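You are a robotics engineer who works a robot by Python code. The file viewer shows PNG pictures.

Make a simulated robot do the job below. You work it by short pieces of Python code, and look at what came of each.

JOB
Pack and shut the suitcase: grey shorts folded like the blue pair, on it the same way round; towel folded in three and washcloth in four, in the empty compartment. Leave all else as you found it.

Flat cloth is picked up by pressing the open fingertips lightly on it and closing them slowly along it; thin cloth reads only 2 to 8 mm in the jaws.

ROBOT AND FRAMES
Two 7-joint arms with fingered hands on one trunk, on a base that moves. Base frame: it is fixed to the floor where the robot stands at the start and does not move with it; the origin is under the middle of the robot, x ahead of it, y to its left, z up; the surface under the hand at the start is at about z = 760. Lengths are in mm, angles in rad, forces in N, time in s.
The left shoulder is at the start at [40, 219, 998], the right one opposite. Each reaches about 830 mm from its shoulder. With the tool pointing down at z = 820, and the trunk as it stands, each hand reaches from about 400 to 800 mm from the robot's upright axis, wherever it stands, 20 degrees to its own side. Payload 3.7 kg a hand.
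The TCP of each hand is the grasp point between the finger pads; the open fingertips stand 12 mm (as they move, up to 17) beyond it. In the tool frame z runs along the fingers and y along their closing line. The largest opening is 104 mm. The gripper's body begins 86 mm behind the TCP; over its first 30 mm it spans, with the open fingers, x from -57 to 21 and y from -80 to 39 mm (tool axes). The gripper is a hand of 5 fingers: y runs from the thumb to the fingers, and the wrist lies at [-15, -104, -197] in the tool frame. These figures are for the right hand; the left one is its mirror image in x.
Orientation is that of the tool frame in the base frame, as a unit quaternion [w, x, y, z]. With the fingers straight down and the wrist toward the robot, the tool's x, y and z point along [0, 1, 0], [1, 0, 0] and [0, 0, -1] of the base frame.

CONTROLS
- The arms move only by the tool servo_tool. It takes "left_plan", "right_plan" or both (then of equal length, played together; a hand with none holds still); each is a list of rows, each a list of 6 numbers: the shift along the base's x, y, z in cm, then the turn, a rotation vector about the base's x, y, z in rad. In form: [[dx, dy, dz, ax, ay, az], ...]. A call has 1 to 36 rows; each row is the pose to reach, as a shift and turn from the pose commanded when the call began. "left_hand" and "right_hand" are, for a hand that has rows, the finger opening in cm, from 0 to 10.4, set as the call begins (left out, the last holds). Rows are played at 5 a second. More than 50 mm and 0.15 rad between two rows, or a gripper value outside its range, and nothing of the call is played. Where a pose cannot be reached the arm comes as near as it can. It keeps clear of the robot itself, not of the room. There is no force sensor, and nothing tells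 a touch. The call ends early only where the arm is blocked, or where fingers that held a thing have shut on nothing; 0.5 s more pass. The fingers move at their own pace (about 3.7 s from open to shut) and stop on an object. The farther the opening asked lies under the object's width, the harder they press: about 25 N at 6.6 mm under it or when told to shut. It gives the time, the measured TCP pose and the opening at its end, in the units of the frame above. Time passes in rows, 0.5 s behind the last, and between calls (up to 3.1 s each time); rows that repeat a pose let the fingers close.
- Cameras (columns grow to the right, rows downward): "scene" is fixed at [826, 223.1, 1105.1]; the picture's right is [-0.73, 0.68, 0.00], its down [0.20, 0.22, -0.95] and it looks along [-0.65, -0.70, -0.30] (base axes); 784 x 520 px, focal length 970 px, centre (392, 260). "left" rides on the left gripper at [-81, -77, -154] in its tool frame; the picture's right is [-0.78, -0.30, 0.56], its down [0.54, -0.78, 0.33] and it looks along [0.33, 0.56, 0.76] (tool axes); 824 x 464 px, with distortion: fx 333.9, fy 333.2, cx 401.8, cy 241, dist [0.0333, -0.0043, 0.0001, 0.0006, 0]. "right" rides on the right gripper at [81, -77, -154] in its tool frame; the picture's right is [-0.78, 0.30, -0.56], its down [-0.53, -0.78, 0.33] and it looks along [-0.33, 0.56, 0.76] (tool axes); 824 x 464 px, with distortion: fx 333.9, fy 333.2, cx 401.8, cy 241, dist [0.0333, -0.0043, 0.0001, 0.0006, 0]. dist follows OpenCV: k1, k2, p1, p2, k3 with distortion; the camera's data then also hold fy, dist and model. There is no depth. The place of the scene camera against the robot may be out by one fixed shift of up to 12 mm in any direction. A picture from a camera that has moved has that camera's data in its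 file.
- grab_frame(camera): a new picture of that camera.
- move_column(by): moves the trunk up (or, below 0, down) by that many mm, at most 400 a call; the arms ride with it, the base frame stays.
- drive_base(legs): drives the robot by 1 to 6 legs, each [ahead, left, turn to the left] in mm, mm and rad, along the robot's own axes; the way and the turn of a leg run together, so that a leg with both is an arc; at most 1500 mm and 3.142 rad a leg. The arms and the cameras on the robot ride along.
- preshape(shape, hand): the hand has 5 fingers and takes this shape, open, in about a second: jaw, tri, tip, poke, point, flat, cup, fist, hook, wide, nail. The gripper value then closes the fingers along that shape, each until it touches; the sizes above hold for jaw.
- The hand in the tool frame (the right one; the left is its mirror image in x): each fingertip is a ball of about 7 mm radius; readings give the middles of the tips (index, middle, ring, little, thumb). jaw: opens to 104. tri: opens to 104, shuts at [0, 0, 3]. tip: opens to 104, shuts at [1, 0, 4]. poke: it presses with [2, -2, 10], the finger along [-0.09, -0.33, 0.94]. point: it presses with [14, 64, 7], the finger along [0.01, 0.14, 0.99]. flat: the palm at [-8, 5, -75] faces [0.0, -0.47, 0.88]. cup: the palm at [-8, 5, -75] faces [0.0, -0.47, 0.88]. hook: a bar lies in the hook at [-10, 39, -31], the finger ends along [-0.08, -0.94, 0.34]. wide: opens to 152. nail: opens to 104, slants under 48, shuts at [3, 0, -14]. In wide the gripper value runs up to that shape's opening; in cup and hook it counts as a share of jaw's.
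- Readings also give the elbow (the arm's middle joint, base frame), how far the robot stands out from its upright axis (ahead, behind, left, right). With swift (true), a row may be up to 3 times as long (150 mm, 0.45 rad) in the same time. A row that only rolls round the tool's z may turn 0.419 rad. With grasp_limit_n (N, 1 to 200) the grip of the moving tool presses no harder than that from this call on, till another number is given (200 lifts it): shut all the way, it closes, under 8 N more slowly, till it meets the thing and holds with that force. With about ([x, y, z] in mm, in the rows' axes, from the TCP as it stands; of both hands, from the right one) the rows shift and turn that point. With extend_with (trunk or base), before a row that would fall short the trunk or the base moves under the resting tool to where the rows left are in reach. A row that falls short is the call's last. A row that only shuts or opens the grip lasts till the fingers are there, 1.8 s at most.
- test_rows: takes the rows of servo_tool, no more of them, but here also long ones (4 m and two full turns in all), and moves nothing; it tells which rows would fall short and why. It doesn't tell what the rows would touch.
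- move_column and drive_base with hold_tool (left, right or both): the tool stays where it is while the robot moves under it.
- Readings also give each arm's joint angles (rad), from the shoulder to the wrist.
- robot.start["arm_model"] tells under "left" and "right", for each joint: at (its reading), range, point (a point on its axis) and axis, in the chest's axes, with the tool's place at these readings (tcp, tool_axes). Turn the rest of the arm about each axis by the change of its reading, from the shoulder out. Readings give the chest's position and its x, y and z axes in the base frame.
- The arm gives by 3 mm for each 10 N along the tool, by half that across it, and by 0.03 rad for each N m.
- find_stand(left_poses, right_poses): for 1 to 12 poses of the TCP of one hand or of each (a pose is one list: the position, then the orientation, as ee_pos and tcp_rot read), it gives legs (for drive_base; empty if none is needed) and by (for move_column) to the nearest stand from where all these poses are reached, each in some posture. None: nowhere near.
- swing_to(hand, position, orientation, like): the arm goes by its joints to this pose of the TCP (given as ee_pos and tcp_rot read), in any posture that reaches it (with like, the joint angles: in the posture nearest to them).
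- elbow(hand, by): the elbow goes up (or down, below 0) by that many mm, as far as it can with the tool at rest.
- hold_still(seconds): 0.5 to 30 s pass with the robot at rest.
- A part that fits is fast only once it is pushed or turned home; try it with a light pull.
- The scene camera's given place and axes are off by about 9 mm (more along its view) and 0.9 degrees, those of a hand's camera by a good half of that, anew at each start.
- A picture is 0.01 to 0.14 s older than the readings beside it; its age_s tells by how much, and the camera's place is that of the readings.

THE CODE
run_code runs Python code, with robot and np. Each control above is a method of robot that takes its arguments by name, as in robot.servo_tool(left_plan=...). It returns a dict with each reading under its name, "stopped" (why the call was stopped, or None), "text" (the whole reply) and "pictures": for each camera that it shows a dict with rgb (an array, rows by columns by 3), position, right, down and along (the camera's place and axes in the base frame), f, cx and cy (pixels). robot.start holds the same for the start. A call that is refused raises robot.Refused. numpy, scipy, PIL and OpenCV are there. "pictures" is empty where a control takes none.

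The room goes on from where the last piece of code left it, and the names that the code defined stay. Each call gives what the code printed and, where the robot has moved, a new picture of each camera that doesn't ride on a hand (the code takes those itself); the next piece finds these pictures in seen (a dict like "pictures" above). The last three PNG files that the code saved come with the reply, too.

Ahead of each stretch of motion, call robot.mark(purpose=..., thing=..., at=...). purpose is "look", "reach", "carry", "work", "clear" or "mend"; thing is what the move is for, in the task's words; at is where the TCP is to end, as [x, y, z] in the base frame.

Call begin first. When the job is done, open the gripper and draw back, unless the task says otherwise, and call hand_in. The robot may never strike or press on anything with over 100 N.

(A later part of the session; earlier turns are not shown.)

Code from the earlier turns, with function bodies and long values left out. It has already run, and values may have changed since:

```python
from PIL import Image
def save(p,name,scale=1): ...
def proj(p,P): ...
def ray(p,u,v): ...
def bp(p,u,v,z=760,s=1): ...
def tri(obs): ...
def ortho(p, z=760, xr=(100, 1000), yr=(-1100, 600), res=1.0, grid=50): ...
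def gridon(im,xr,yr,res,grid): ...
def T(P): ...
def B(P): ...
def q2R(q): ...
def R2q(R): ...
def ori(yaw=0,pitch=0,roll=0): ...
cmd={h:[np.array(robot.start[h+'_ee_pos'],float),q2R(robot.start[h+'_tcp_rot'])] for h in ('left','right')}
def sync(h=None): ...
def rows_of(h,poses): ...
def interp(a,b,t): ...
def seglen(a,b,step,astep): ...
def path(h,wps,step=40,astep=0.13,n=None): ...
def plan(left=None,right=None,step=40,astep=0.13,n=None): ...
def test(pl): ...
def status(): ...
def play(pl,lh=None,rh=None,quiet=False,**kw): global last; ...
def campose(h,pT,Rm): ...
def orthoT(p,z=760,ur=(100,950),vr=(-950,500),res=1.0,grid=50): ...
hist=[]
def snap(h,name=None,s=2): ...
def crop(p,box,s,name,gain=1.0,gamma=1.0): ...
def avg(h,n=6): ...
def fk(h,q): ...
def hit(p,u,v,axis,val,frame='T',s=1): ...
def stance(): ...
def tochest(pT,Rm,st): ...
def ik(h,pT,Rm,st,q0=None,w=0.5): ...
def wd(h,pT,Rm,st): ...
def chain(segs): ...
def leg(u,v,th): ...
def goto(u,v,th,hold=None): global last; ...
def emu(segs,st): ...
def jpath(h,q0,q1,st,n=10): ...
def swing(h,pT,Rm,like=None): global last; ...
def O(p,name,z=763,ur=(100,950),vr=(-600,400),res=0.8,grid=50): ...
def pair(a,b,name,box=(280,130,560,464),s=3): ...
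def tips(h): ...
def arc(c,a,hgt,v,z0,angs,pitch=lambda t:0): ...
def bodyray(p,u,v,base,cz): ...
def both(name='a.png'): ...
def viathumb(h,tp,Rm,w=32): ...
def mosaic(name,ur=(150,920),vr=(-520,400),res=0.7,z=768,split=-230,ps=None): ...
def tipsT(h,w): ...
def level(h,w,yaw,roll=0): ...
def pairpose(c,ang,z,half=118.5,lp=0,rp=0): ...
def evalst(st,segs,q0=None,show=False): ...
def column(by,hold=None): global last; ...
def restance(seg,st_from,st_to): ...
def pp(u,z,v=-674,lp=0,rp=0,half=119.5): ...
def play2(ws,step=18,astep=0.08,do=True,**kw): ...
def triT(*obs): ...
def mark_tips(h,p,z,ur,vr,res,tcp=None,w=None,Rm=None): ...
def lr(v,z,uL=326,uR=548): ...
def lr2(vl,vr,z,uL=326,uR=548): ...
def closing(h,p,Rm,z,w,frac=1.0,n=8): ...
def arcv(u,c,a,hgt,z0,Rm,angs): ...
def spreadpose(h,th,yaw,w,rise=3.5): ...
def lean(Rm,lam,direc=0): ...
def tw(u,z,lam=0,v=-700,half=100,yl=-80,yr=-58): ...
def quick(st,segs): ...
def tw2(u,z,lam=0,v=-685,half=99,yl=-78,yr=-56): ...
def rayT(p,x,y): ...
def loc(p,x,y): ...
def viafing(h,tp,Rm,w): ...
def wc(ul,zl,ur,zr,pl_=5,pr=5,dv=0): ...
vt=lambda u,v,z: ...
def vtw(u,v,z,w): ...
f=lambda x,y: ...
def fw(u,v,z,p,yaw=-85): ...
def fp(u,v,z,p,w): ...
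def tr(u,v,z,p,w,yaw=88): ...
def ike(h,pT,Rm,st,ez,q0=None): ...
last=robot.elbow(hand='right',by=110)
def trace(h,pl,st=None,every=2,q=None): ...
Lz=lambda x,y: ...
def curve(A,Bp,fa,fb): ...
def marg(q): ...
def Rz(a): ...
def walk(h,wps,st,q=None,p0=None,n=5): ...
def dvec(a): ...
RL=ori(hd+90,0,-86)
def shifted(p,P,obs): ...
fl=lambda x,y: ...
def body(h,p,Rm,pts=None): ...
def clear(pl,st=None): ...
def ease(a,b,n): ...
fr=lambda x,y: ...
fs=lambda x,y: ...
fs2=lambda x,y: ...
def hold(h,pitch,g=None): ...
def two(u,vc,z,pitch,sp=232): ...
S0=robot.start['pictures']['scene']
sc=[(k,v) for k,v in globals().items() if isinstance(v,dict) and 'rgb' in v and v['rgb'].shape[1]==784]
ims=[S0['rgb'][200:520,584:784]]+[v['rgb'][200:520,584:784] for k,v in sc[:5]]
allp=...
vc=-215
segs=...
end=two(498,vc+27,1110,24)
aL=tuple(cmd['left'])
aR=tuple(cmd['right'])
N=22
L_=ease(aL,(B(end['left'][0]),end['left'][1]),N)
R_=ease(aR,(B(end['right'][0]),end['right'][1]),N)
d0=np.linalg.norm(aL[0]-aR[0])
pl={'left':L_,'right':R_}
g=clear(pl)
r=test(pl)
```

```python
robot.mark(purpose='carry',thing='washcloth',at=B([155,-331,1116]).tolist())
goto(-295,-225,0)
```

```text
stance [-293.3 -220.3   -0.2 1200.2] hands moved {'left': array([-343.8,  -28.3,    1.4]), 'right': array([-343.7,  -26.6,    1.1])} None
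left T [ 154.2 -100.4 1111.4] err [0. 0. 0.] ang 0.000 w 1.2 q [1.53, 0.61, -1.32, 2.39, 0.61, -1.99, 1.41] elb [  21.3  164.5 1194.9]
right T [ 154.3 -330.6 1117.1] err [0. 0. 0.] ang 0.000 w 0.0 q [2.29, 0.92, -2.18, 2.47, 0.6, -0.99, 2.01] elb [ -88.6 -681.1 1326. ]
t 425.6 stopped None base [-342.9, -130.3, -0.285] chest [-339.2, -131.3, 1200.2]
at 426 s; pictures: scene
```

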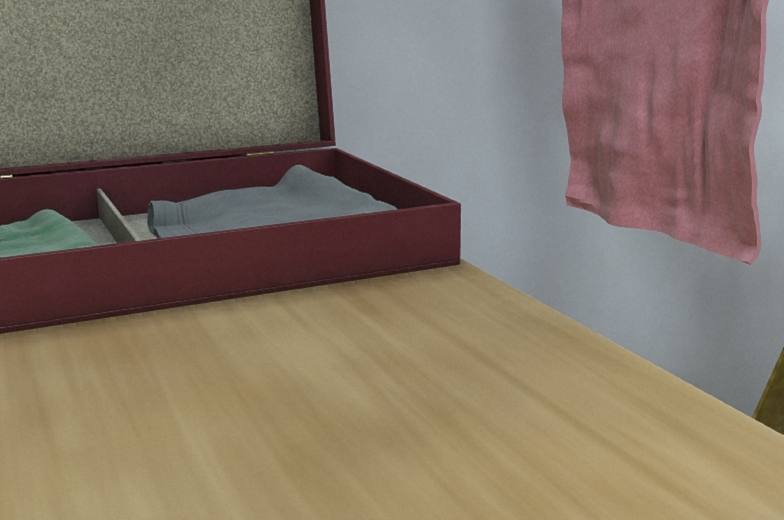

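```python
Lp=avg('left',2);Rp=avg('right',2);Sp=avg('scene',2);both('a.png');crop(Sp,(430,0,784,450),2.5,'s.png',1.3)
```

```text
at 429 s; pictures: a.png, s.png
```

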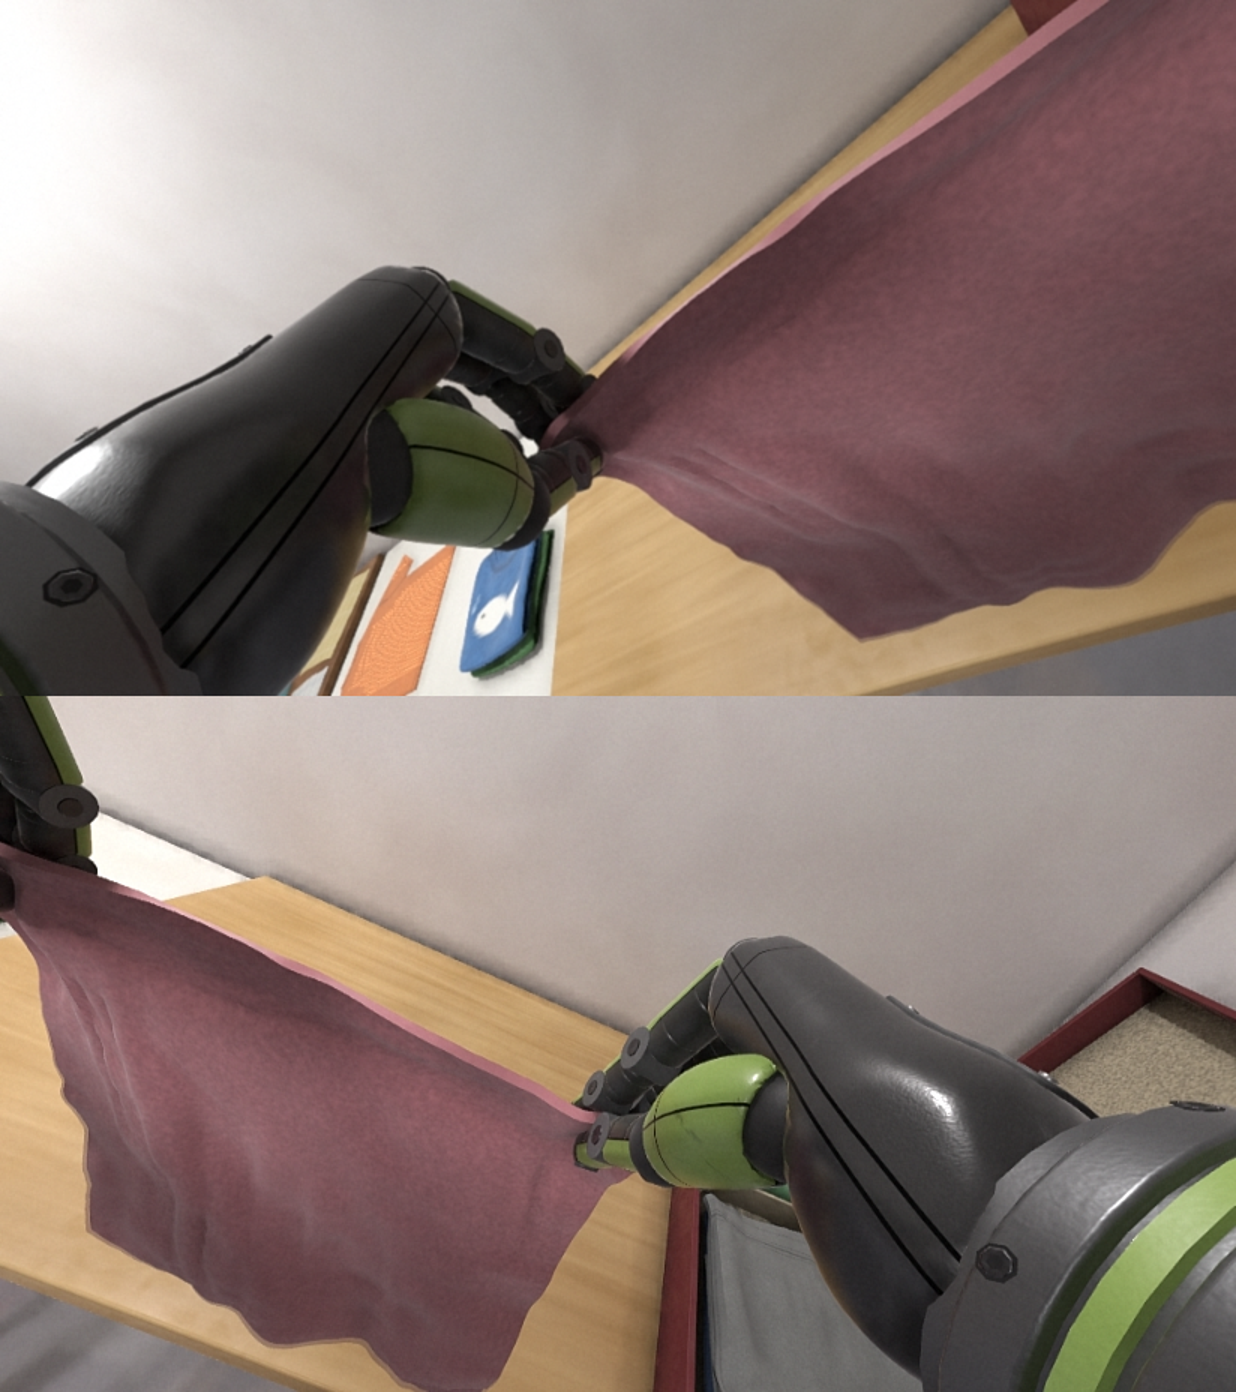

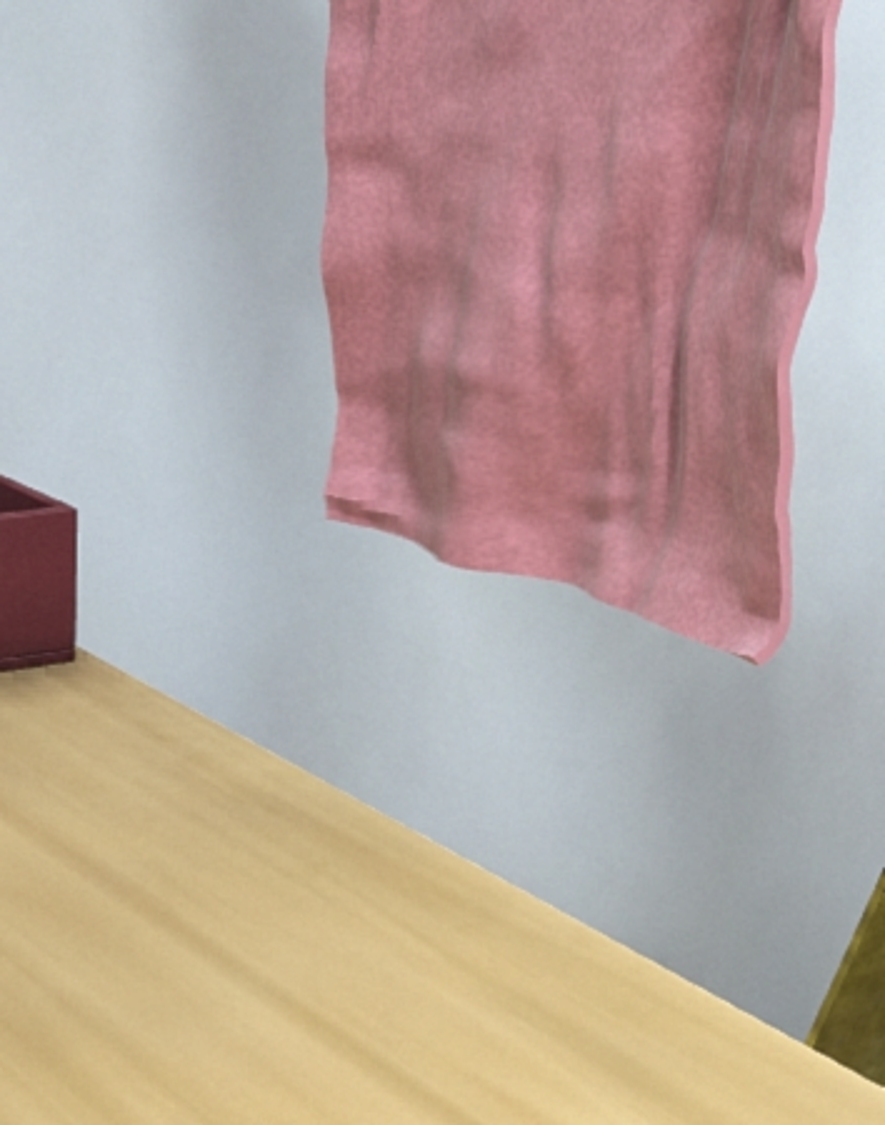

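```python
print('edge L',[hit(Lp,x,y,2,760,s=1.5).round() for x,y in((860,693),(1050,642),(1230,596))],[hit(Lp,x,y,0,178,s=1.5).round() for x,y in((1050,655),(1230,612))])
print('edge R',[hit(Rp,x,y-696,2,760,s=1.5).round() for x,y in((5,1265),(200,1328),(380,1385))])
print('edge S',[hit(Sp,430+x/2.5-12,y/2.5-11,2,760).round() for x,y in((80,648),(450,848),(880,1085))])
print('BL',triT((Lp,862/1.5,640/1.5),(Rp,88/1.5,(1230-696)/1.5)),triT((Rp,88/1.5,(1230-696)/1.5),(Sp,430+760/2.5-12,662/2.5-11)))
print('BR',hit(Sp,430+328/2.5-12,510/2.5-11,1,-352))
```

```text
edge L [array([183.,  -6., 760.]), array([ 181., -140.,  760.]), array([ 180., -229.,  760.])] [array([ 178., -134.,  750.]), array([ 178., -224.,  744.])]
edge R [array([190.,  19., 760.]), array([ 193., -125.,  760.]), array([ 197., -268.,  760.])]
edge S [array([ 150., -554.,  760.]), array([ 157., -254.,  760.]), array([164., -33., 760.])]
BL (array([177.3, -67.5, 866.3]), [array([-2.2, -5.7]), array([-5.3,  4.5])]) (array([176.4, -82.3, 885.4]), [array([ 6.6, -1.1]), array([ 5.5, -0.1])])
BR [ 151.2 -352.   873.5]
at 429 s; pictures: none, as the robot has not moved
```

```python
vc=-215
ws=[two(132,vc,1060,28),two(124,vc,1000,28),two(135,vc,962,24),two(200,vc,935,17),two(290,vc,898,14),two(378,vc,862,15)]
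pl=plan(left=[w['left'] for w in ws],right=[w['right'] for w in ws],step=17,astep=0.08);print(len(pl['left']))
g=clear(pl);r=test(pl)
if g>10 and 'every row is in reach' in r['text']:
    robot.mark(purpose='work',thing='washcloth',at=B(ws[-1]['right'][0]).tolist());play(pl)
    Lp=avg('left',2);Rp=avg('right',2);both('a.png')
```

```text
25
0 gap 37 tcp dist 231 L (np.float64(0.01), 0, [18, 166, 1185]) R (np.float64(0.02), 0, [-87, -683, 1314])
2 gap 39 tcp dist 232 L (np.float64(0.01), 0, [17, 167, 1180]) R (np.float64(0.01), 13, [-76, -641, 1366])
4 gap 40 tcp dist 232 L (np.float64(0.02), 0, [16, 166, 1163]) R (np.float64(0.01), 14, [-52, -643, 1333])
6 gap 40 tcp dist 232 L (np.float64(0.03), 0, [13, 165, 1144]) R (np.float64(0.01), 8, [-32, -641, 1299])
8 gap 40 tcp dist 232 L (np.float64(0.12), 0, [8, 169, 1134]) R (np.float64(0.01), 0, [-21, -636, 1284])
10 gap 40 tcp dist 232 L (np.float64(0.23), 0, [7, 172, 1135]) R (np.float64(0.03), 0, [-16, -629, 1285])
12 gap 40 tcp dist 232 L (np.float64(0.37), 0, [8, 171, 1138]) R (np.float64(0.04), 0, [-9, -619, 1287])
14 gap 40 tcp dist 232 L (np.float64(0.49), 0, [12, 165, 1137]) R (np.float64(0.05), 0, [1, -608, 1282])
16 gap 40 tcp dist 232 L (np.float64(0.6), 0, [16, 156, 1135]) R (np.float64(0.06), 0, [11, -596, 1274])
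18 gap 40 tcp dist 232 L (np.float64(0.69), 0, [22, 144, 1132]) R (np.float64(0.07), 0, [21, -581, 1264])
20 gap 40 tcp dist 232 L (np.float64(0.79), 0, [28, 130, 1127]) R (np.float64(0.09), 0, [31, -568, 1248])
22 gap 40 tcp dist 232 L (np.float64(0.83), 0, [34, 112, 1121]) R (np.float64(0.11), 0, [39, -554, 1229])
24 gap 40 tcp dist 232 L (np.float64(0.75), 0, [40, 90, 1114]) R (np.float64(0.14), 0, [47, -537, 1207])
right hand would fall short: row 2, 3, 4, 5, 6, 7, 8 (row 2: joint 4 at its end (1 is at the shoulder); short by 14.0 mm and 0.017 rad; another posture of the arm reaches the last pose; with extend_with the robot looks for a place from which the rows are in reach)
left fingertips at the last pose, as now bent (base frame): [[344.0, -211.0, 858.0], [349.0, -191.0, 862.0], [346.0, -173.0, 867.0], [347.0, -161.0, 881.0], [337.0, -199.0, 861.0]]
right fingertips at the last pose, as now bent (base frame): [[280.0, -415.0, 866.0], [276.0, -434.0, 860.0], [268.0, -447.0, 858.0], [263.0, -465.0, 865.0], [269.0, -420.0, 862.0]]
at 431 s; pictures: scene
```

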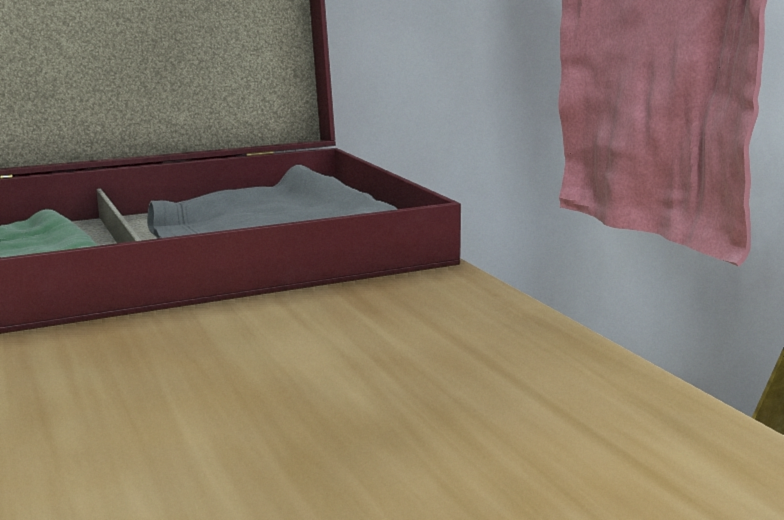

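```python
def two2(u,z,pL,pR,sp=232,v=None):
    v=vc if v is None else v
    return dict(left=((u,v+sp/2,z),hold('left',pL)),right=((u,v-sp/2,z+6),hold('right',pR)))
ws=[two2(142,1060,26,13),two2(128,1000,25,9),two2(138,962,22,10),two2(200,935,17,12),two2(290,898,14,14),two2(378,862,15,15)]
pl=plan(left=[w['left'] for w in ws],right=[w['right'] for w in ws],step=17,astep=0.2);print(len(pl['left']))
g=clear(pl);r=test(pl)
if g>10 and 'every row is in reach' in r['text']:
    robot.mark(purpose='work',thing='washcloth',at=B(ws[-1]['right'][0]).tolist());play(pl)
    Lp=avg('left',2);Rp=avg('right',2);both('a.png')
```

```text
25
0 gap 40 tcp dist 231 L (np.float64(0.03), 0, [18, 166, 1185]) R (np.float64(0.07), 0, [-90, -680, 1324])
2 gap 52 tcp dist 232 L (np.float64(0.03), 0, [14, 169, 1166]) R (np.float64(0.1), 0, [-82, -676, 1320])
4 gap 55 tcp dist 232 L (np.float64(0.04), 0, [11, 169, 1148]) R (np.float64(0.1), 0, [-71, -675, 1306])
6 gap 57 tcp dist 232 L (np.float64(0.06), 0, [7, 170, 1130]) R (np.float64(0.1), 0, [-60, -673, 1289])
8 gap 52 tcp dist 232 L (np.float64(0.13), 0, [2, 173, 1119]) R (np.float64(0.15), 0, [-47, -669, 1265])
10 gap 48 tcp dist 232 L (np.float64(0.25), 0, [0, 174, 1119]) R (np.float64(0.25), 0, [-36, -662, 1255])
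12 gap 44 tcp dist 232 L (np.float64(0.38), 0, [3, 172, 1121]) R (np.float64(0.31), 0, [-26, -653, 1246])
14 gap 42 tcp dist 232 L (np.float64(0.48), 0, [6, 166, 1120]) R (np.float64(0.32), 0, [-15, -642, 1238])
16 gap 41 tcp dist 232 L (np.float64(0.58), 0, [11, 157, 1118]) R (np.float64(0.33), 0, [-4, -630, 1229])
18 gap 40 tcp dist 232 L (np.float64(0.68), 0, [17, 145, 1116]) R (np.float64(0.35), 0, [7, -617, 1218])
20 gap 40 tcp dist 232 L (np.float64(0.77), 0, [23, 130, 1112]) R (np.float64(0.36), 0, [18, -600, 1207])
22 gap 40 tcp dist 232 L (np.float64(0.83), 0, [29, 113, 1107]) R (np.float64(0.36), 0, [28, -582, 1195])
24 gap 40 tcp dist 232 L (np.float64(0.76), 0, [36, 91, 1102]) R (np.float64(0.36), 0, [38, -559, 1182])
every row is in reach
left fingertips at the last pose, as now bent (base frame): [[344.0, -211.0, 858.0], [349.0, -191.0, 862.0], [346.0, -173.0, 867.0], [347.0, -161.0, 881.0], [337.0, -199.0, 861.0]]
right fingertips at the last pose, as now bent (base frame): [[280.0, -415.0, 866.0], [276.0, -434.0, 860.0], [268.0, -447.0, 858.0], [263.0, -465.0, 865.0], [269.0, -420.0, 862.0]]
left T [379.2 -99.1 861.3] err [ 1.2 -0.1 -0.7] ang 0.007 w 1.2 q [1.29, 0.36, -1.7, 1.25, 0.41, -1.03, 1.33] elb [  41.7   93.2 1116.1]
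right T [ 379.  -329.7  867.4] err [ 1.   1.3 -0.6] ang 0.006 w 0.0 q [1.52, 0.48, -2.14, 1.28, 0.35, -0.36, 2.02] elb [  38.5 -568.7 1175.9]
t 436.6 stopped None base [-343.0, -130.3, -0.285] chest [-335.4, -132.0, 1200.9]
at 437 s; pictures: scene, a.png
```

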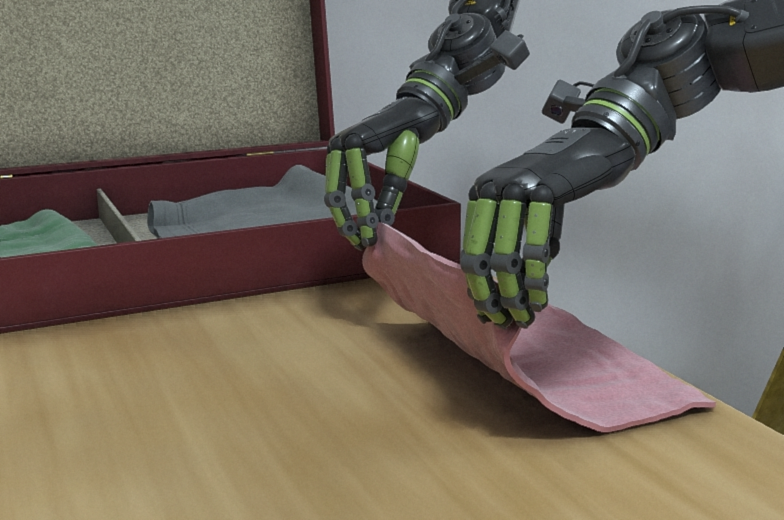

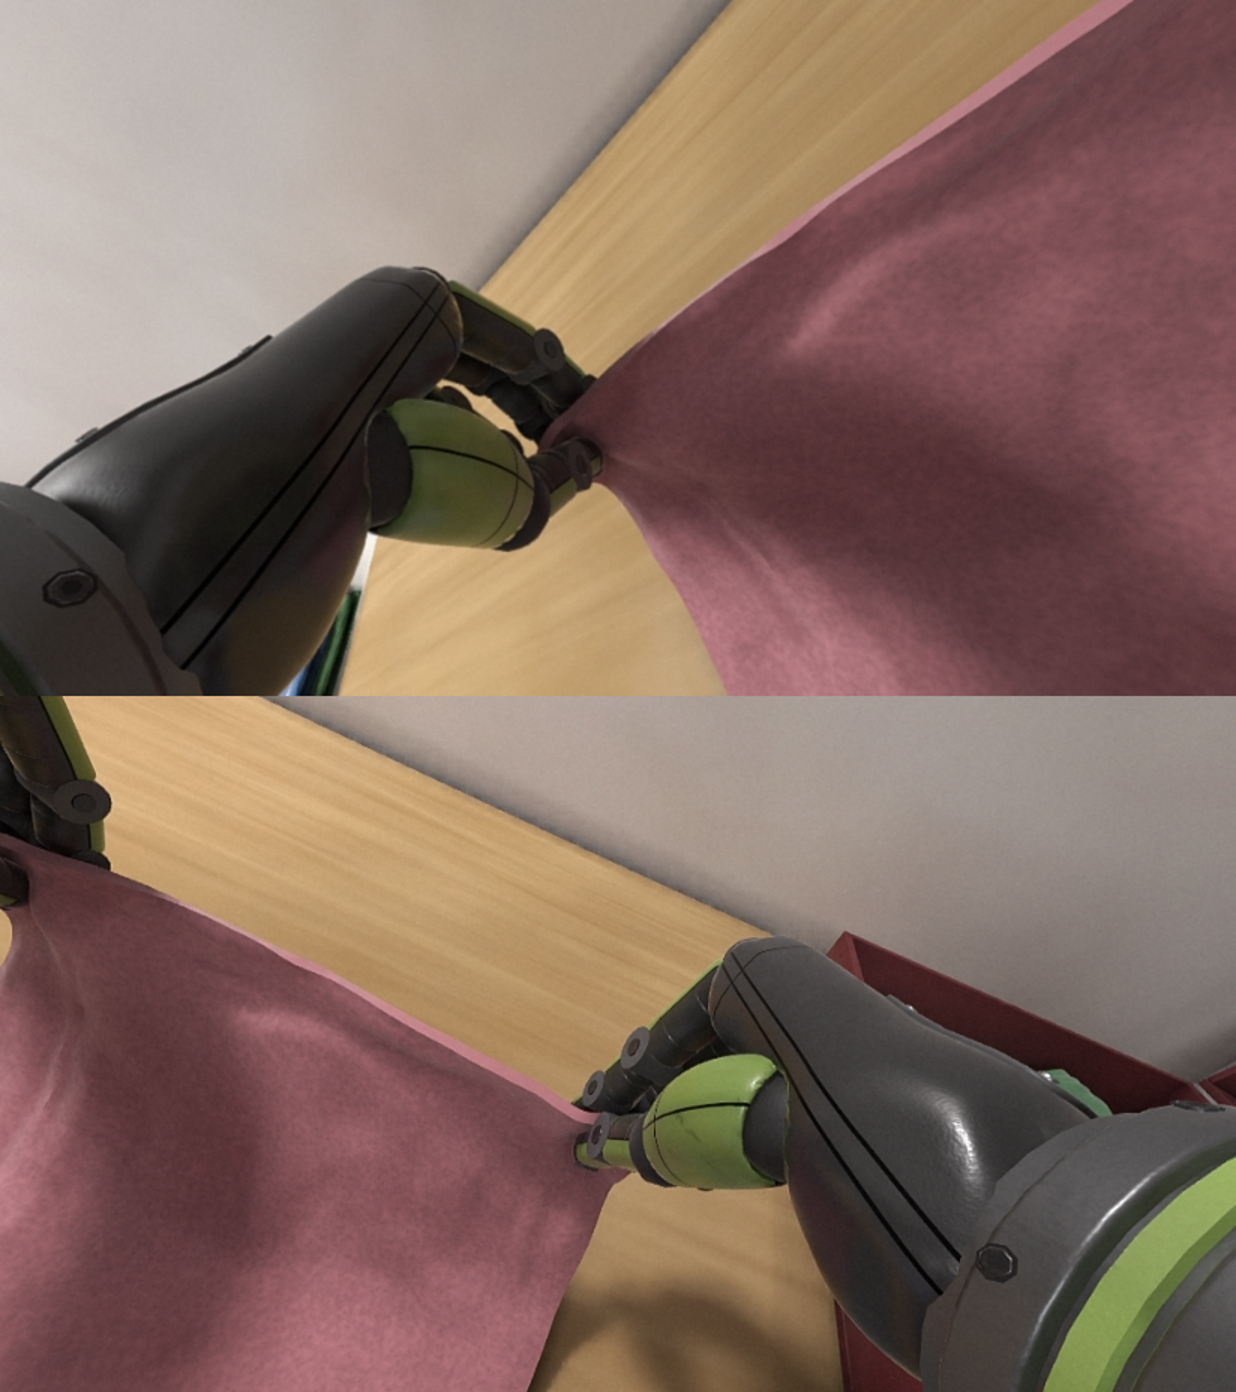

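```python
Sp=avg('scene',4);crop(Sp,(440,250,760,460),4.2,'s.png',1.2)
print(((proj(Sp,B(tips('left')))-[440,250])*4.2).round().tolist(),proj(Sp,B(tips('right'))).round().tolist())
```

```text
[[152.0, 296.0], [213.0, 314.0], [313.0, 308.0], [365.0, 249.0], [216.0, 283.0]] [[354.0, 235.0], [346.0, 237.0], [343.0, 236.0], [335.0, 223.0], [361.0, 236.0]]
at 437 s; pictures: s.png
```

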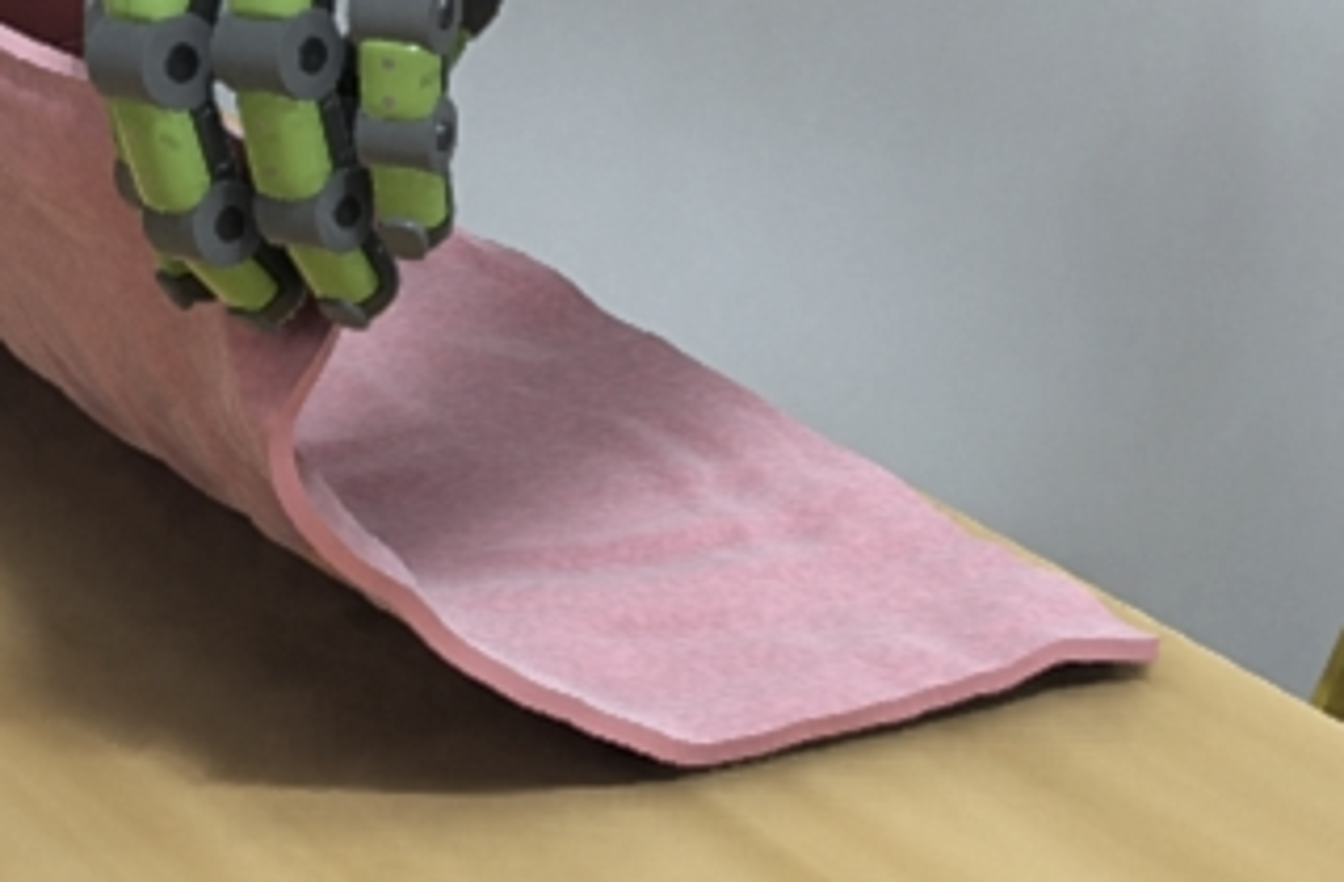

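```python
ws=[two(345,vc,870,17),two(310,vc,871,23),two(275,vc,857,34),two(246,vc,833,46),two(226,vc,810,54)]
pl=plan(left=[w['left'] for w in ws],right=[w['right'] for w in ws],step=15,astep=0.08);print(len(pl['left']))
g=clear(pl);r=test(pl)
if g>10 and 'every row is in reach' in r['text']:
    robot.mark(purpose='work',thing='washcloth',at=B([207,vc-116,788]).tolist());play(pl)
    Lp=avg('left',2);Rp=avg('right',2);both('a.png');Sp=avg('scene',3);crop(Sp,(440,230,784,460),3.9,'s.png',1.2)
```

```text
12
0 gap 40 tcp dist 232 L (np.float64(0.79), 0, [36, 101, 1115]) R (np.float64(0.47), 0, [28, -579, 1171])
2 gap 40 tcp dist 232 L (np.float64(0.85), 0, [27, 121, 1112]) R (np.float64(0.54), 0, [13, -604, 1162])
4 gap 40 tcp dist 232 L (np.float64(0.74), 0, [17, 135, 1100]) R (np.float64(0.61), 0, [-6, -625, 1140])
6 gap 40 tcp dist 232 L (np.float64(0.63), 0, [4, 141, 1078]) R (np.float64(0.66), 0, [-26, -636, 1107])
8 gap 39 tcp dist 232 L (np.float64(0.52), 0, [-8, 137, 1052]) R (np.float64(0.59), 0, [-40, -635, 1076])
10 gap 39 tcp dist 232 L (np.float64(0.41), 0, [-20, 126, 1025]) R (np.float64(0.49), 0, [-50, -625, 1048])
11 gap 39 tcp dist 232 L (np.float64(0.36), 0, [-26, 118, 1012]) R (np.float64(0.44), 0, [-54, -618, 1034])
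every row is in reach
left fingertips at the last pose, as now bent (base frame): [[197.0, -168.0, 812.0], [201.0, -148.0, 815.0], [196.0, -130.0, 814.0], [190.0, -116.0, 824.0], [191.0, -157.0, 809.0]]
right fingertips at the last pose, as now bent (base frame): [[134.0, -373.0, 818.0], [133.0, -392.0, 813.0], [128.0, -406.0, 809.0], [118.0, -423.0, 815.0], [127.0, -379.0, 809.0]]
left T [226.2 -99.3 809.7] err [ 0.2 -0.3 -0.3] ang 0.007 w 1.2 q [0.89, 0.45, -1.96, 1.6, -0.74, -1.64, 2.03] elb [ -26.7  121.5 1010.9]
right T [ 227.1 -330.8  815.5] err [ 1.1  0.2 -0.5] ang 0.006 w 0.0 q [0.89, 0.67, -1.94, 1.61, -1.11, -1.19, 2.53] elb [ -53.  -620.9 1031. ]
t 439.5 stopped None base [-343.0, -130.3, -0.285] chest [-337.8, -131.5, 1200.0]
at 440 s; pictures: scene, a.png, s.png
```

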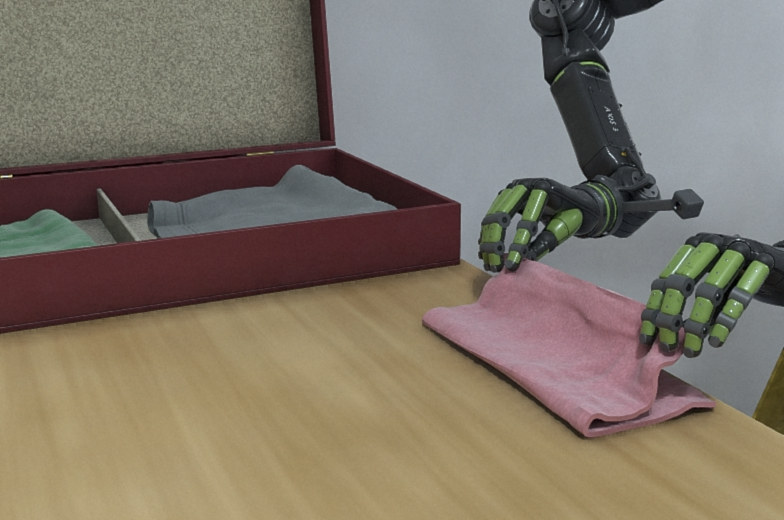

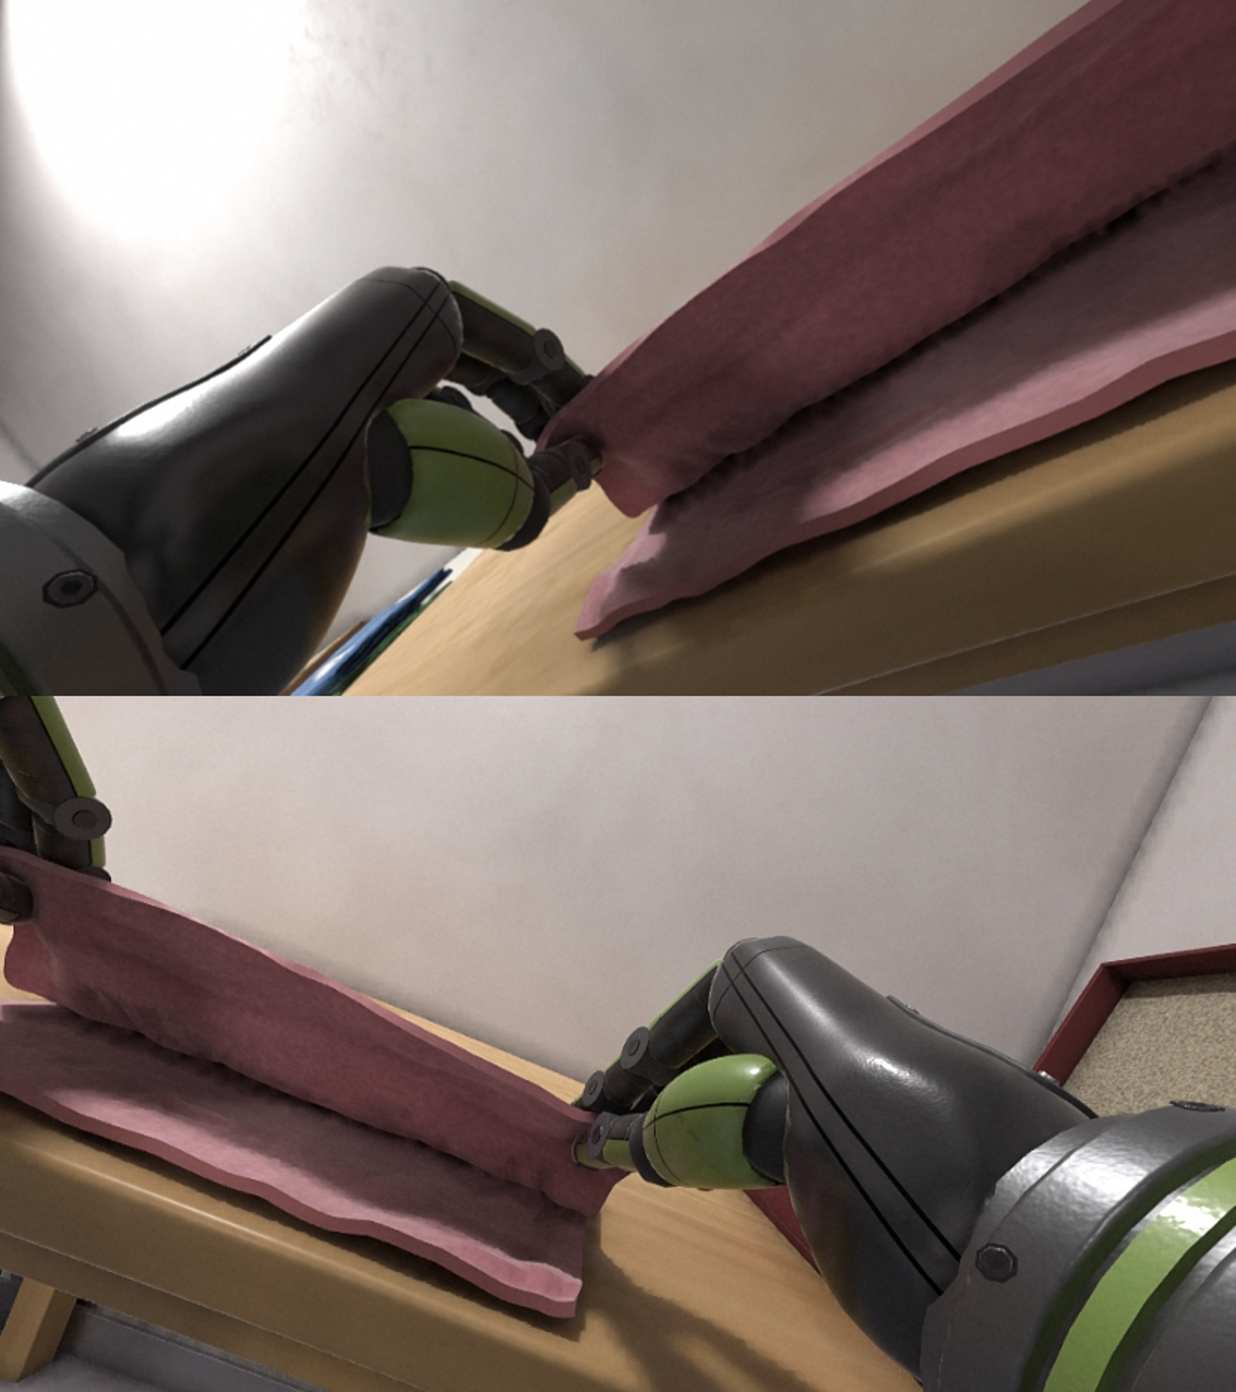

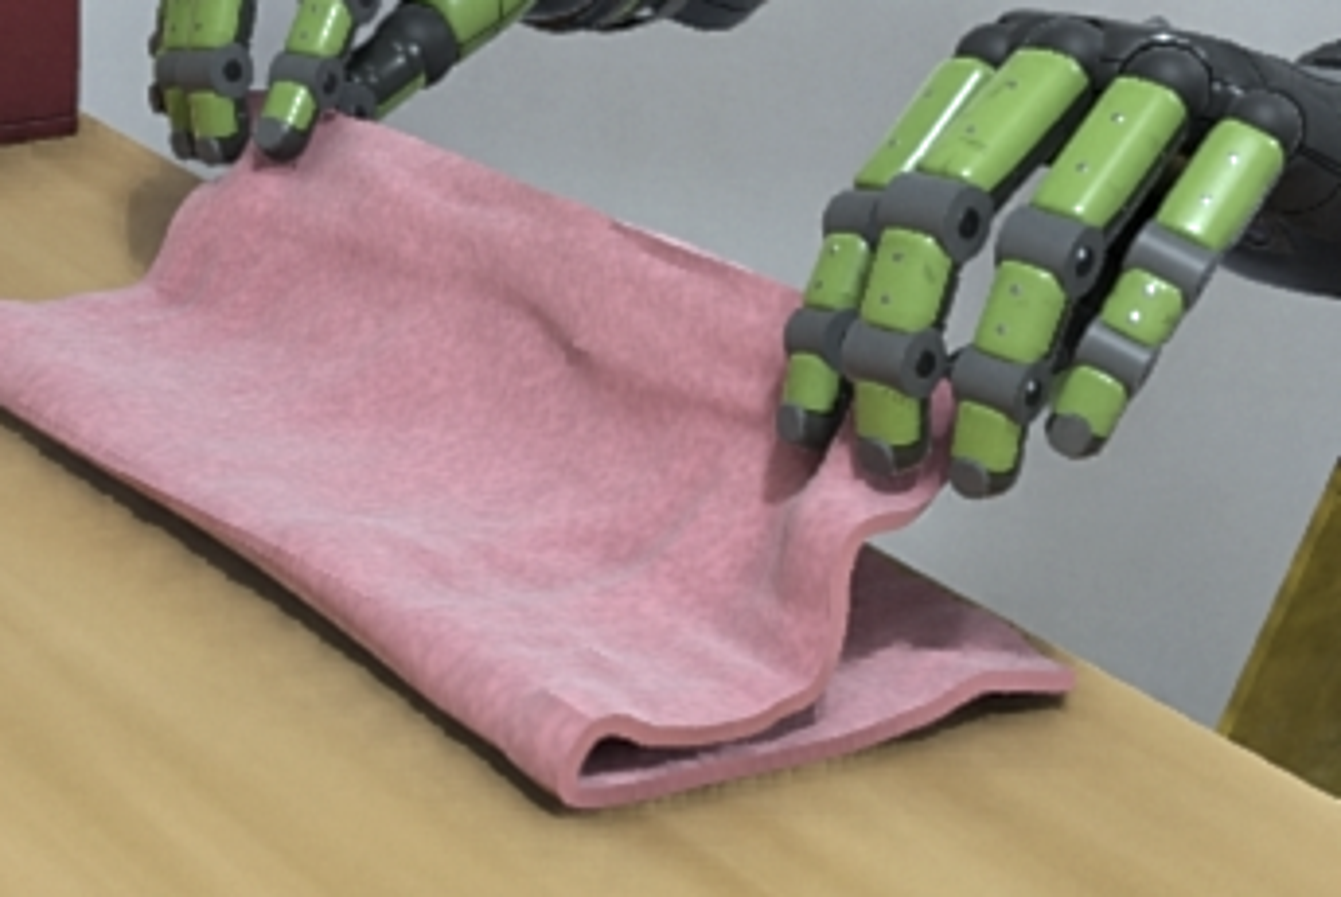

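```python
tl=tips('left');tr=tips('right')
Lc=dict(Lp);Lc['position']=np.array(Lp['position'])+q2R(last['left_tcp_rot'])@(RL.T@B([3,-1.8,5.1]))
Rc=dict(Rp);Rc['position']=np.array(Rp['position'])
print('left cam: bottom edge',[hit(Lc,x,y,2,z,s=1.5).round() for x,y,z in((580,633,769),(780,545,765),(950,465,766),(1230,340,766))])
print('right cam: bottom edge',[hit(Rc,x,y-696,2,z,s=1.5).round() for x,y,z in((575,1308,776),(430,1245,773),(250,1185,772),(60,1115,771))])
print('tri BL',triT((Lc,580/1.5,633/1.5),(Sp,440+1072/3.9-11,230+682/3.9+2)))
print(((proj(Sp,B(tl))-[440,230])*3.9).round().tolist())
Sc=shifted(Sp,tl[1],(440+888/3.9,230+450/3.9))
prof=np.array([hit(Sc,440+x/3.9,230+y/3.9,1,-79) for x,y in((1072,682),(980,683),(870,740),(700,778),(575,800),(570,765),(605,722),(660,738),(760,720),(820,690),(845,620),(858,535),(910,515),(945,470),(945,380))])
print(prof.round(),np.r_[0,np.cumsum(np.linalg.norm(np.diff(prof,axis=0),axis=1))].round())
```

```text
left cam: bottom edge [array([194., -76., 769.]), array([ 194., -153.,  765.]), array([ 191., -197.,  766.]), array([ 188., -242.,  766.])]
right cam: bottom edge [array([ 190., -336.,  776.]), array([ 199., -288.,  773.]), array([ 197., -232.,  772.]), array([ 199., -174.,  771.])]
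tri BL (array([200. , -68.3, 766.1]), [array([-1.2,  1. ]), array([-0.9, -0. ])])
[[770.0, 438.0], [853.0, 458.0], [946.0, 485.0], [1032.0, 450.0], [836.0, 456.0]]
[[185. -79. 758.]
 [211. -79. 764.]
 [239. -79. 757.]
 [282. -79. 759.]
 [313. -79. 761.]
 [314. -79. 769.]
 [307. -79. 776.]
 [293. -79. 770.]
 [268. -79. 768.]
 [253. -79. 771.]
 [248. -79. 786.]
 [247. -79. 803.]
 [234. -79. 805.]
 [226. -79. 813.]
 [228. -79. 833.]] [  0.  26.  55.  98. 129. 137. 148. 163. 188. 203. 218. 236. 249. 260. 280.]
at 440 s; pictures: none, as the robot has not moved
```

```python
vc=-213
ws=[two(214,vc,796,57),two(206,vc,786,58)]
pl=plan(left=[w['left'] for w in ws],right=[w['right'] for w in ws],step=9,astep=0.08);play(pl,quiet=True)
robot.mark(purpose='clear',thing='washcloth',at=B([130,vc-116,815]).tolist())
pl={}
for h in('left','right'):
    p,Rm=cmd[h];y=Rm[:,1];e=B([-1,0,0]);zu=np.array([0,0,1.])
    pl[h]=[(p+y*a+e*b+zu*c,Rm) for a,b,c in((2,0,0),(5,0,0),(8,0,0),(10,4,0),(11,14,0),(11,28,0),(11,44,1),(11,62,5),(11,78,14))]
play(pl,lh=22,rh=22)
```

```text
left T [134.5 -95.9 809. ] err [ 0.6  1.1 -0.3] ang 0.005 w 22.3 q [0.62, 0.53, -1.86, 1.74, -1.06, -1.77, 1.92] elb [-89.2 142.9 967. ]
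right T [ 135.3 -327.6  814.8] err [ 1.4  1.4 -0.5] ang 0.007 w 24.4 q [0.74, 0.72, -1.98, 1.77, -1.28, -1.41, 2.42] elb [ -88.4 -634.4 1009.9]
t 443.8 stopped None base [-343.0, -130.3, -0.285] chest [-338.6, -131.3, 1199.8]
at 444 s; pictures: scene
```

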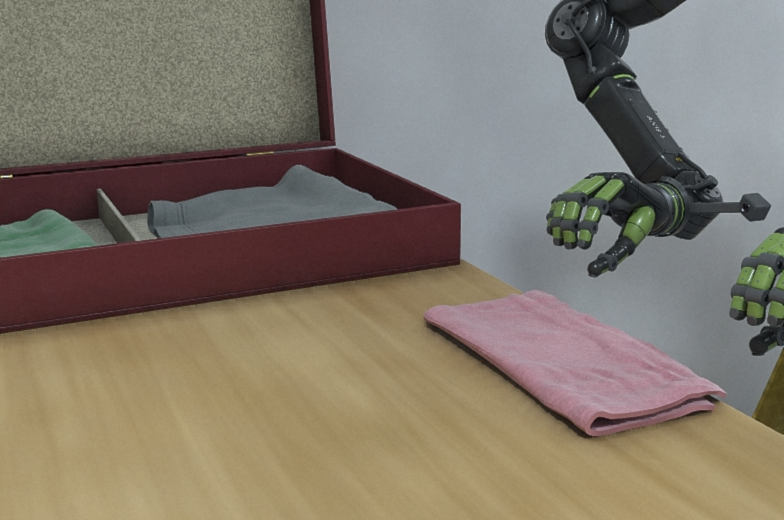

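```python
Lp=avg('left',3);Rp=avg('right',3);both('a.png');Sp=avg('scene',3);crop(Sp,(410,260,750,460),3.9,'s.png',1.2)
```

```text
at 444 s; pictures: a.png, s.png
```

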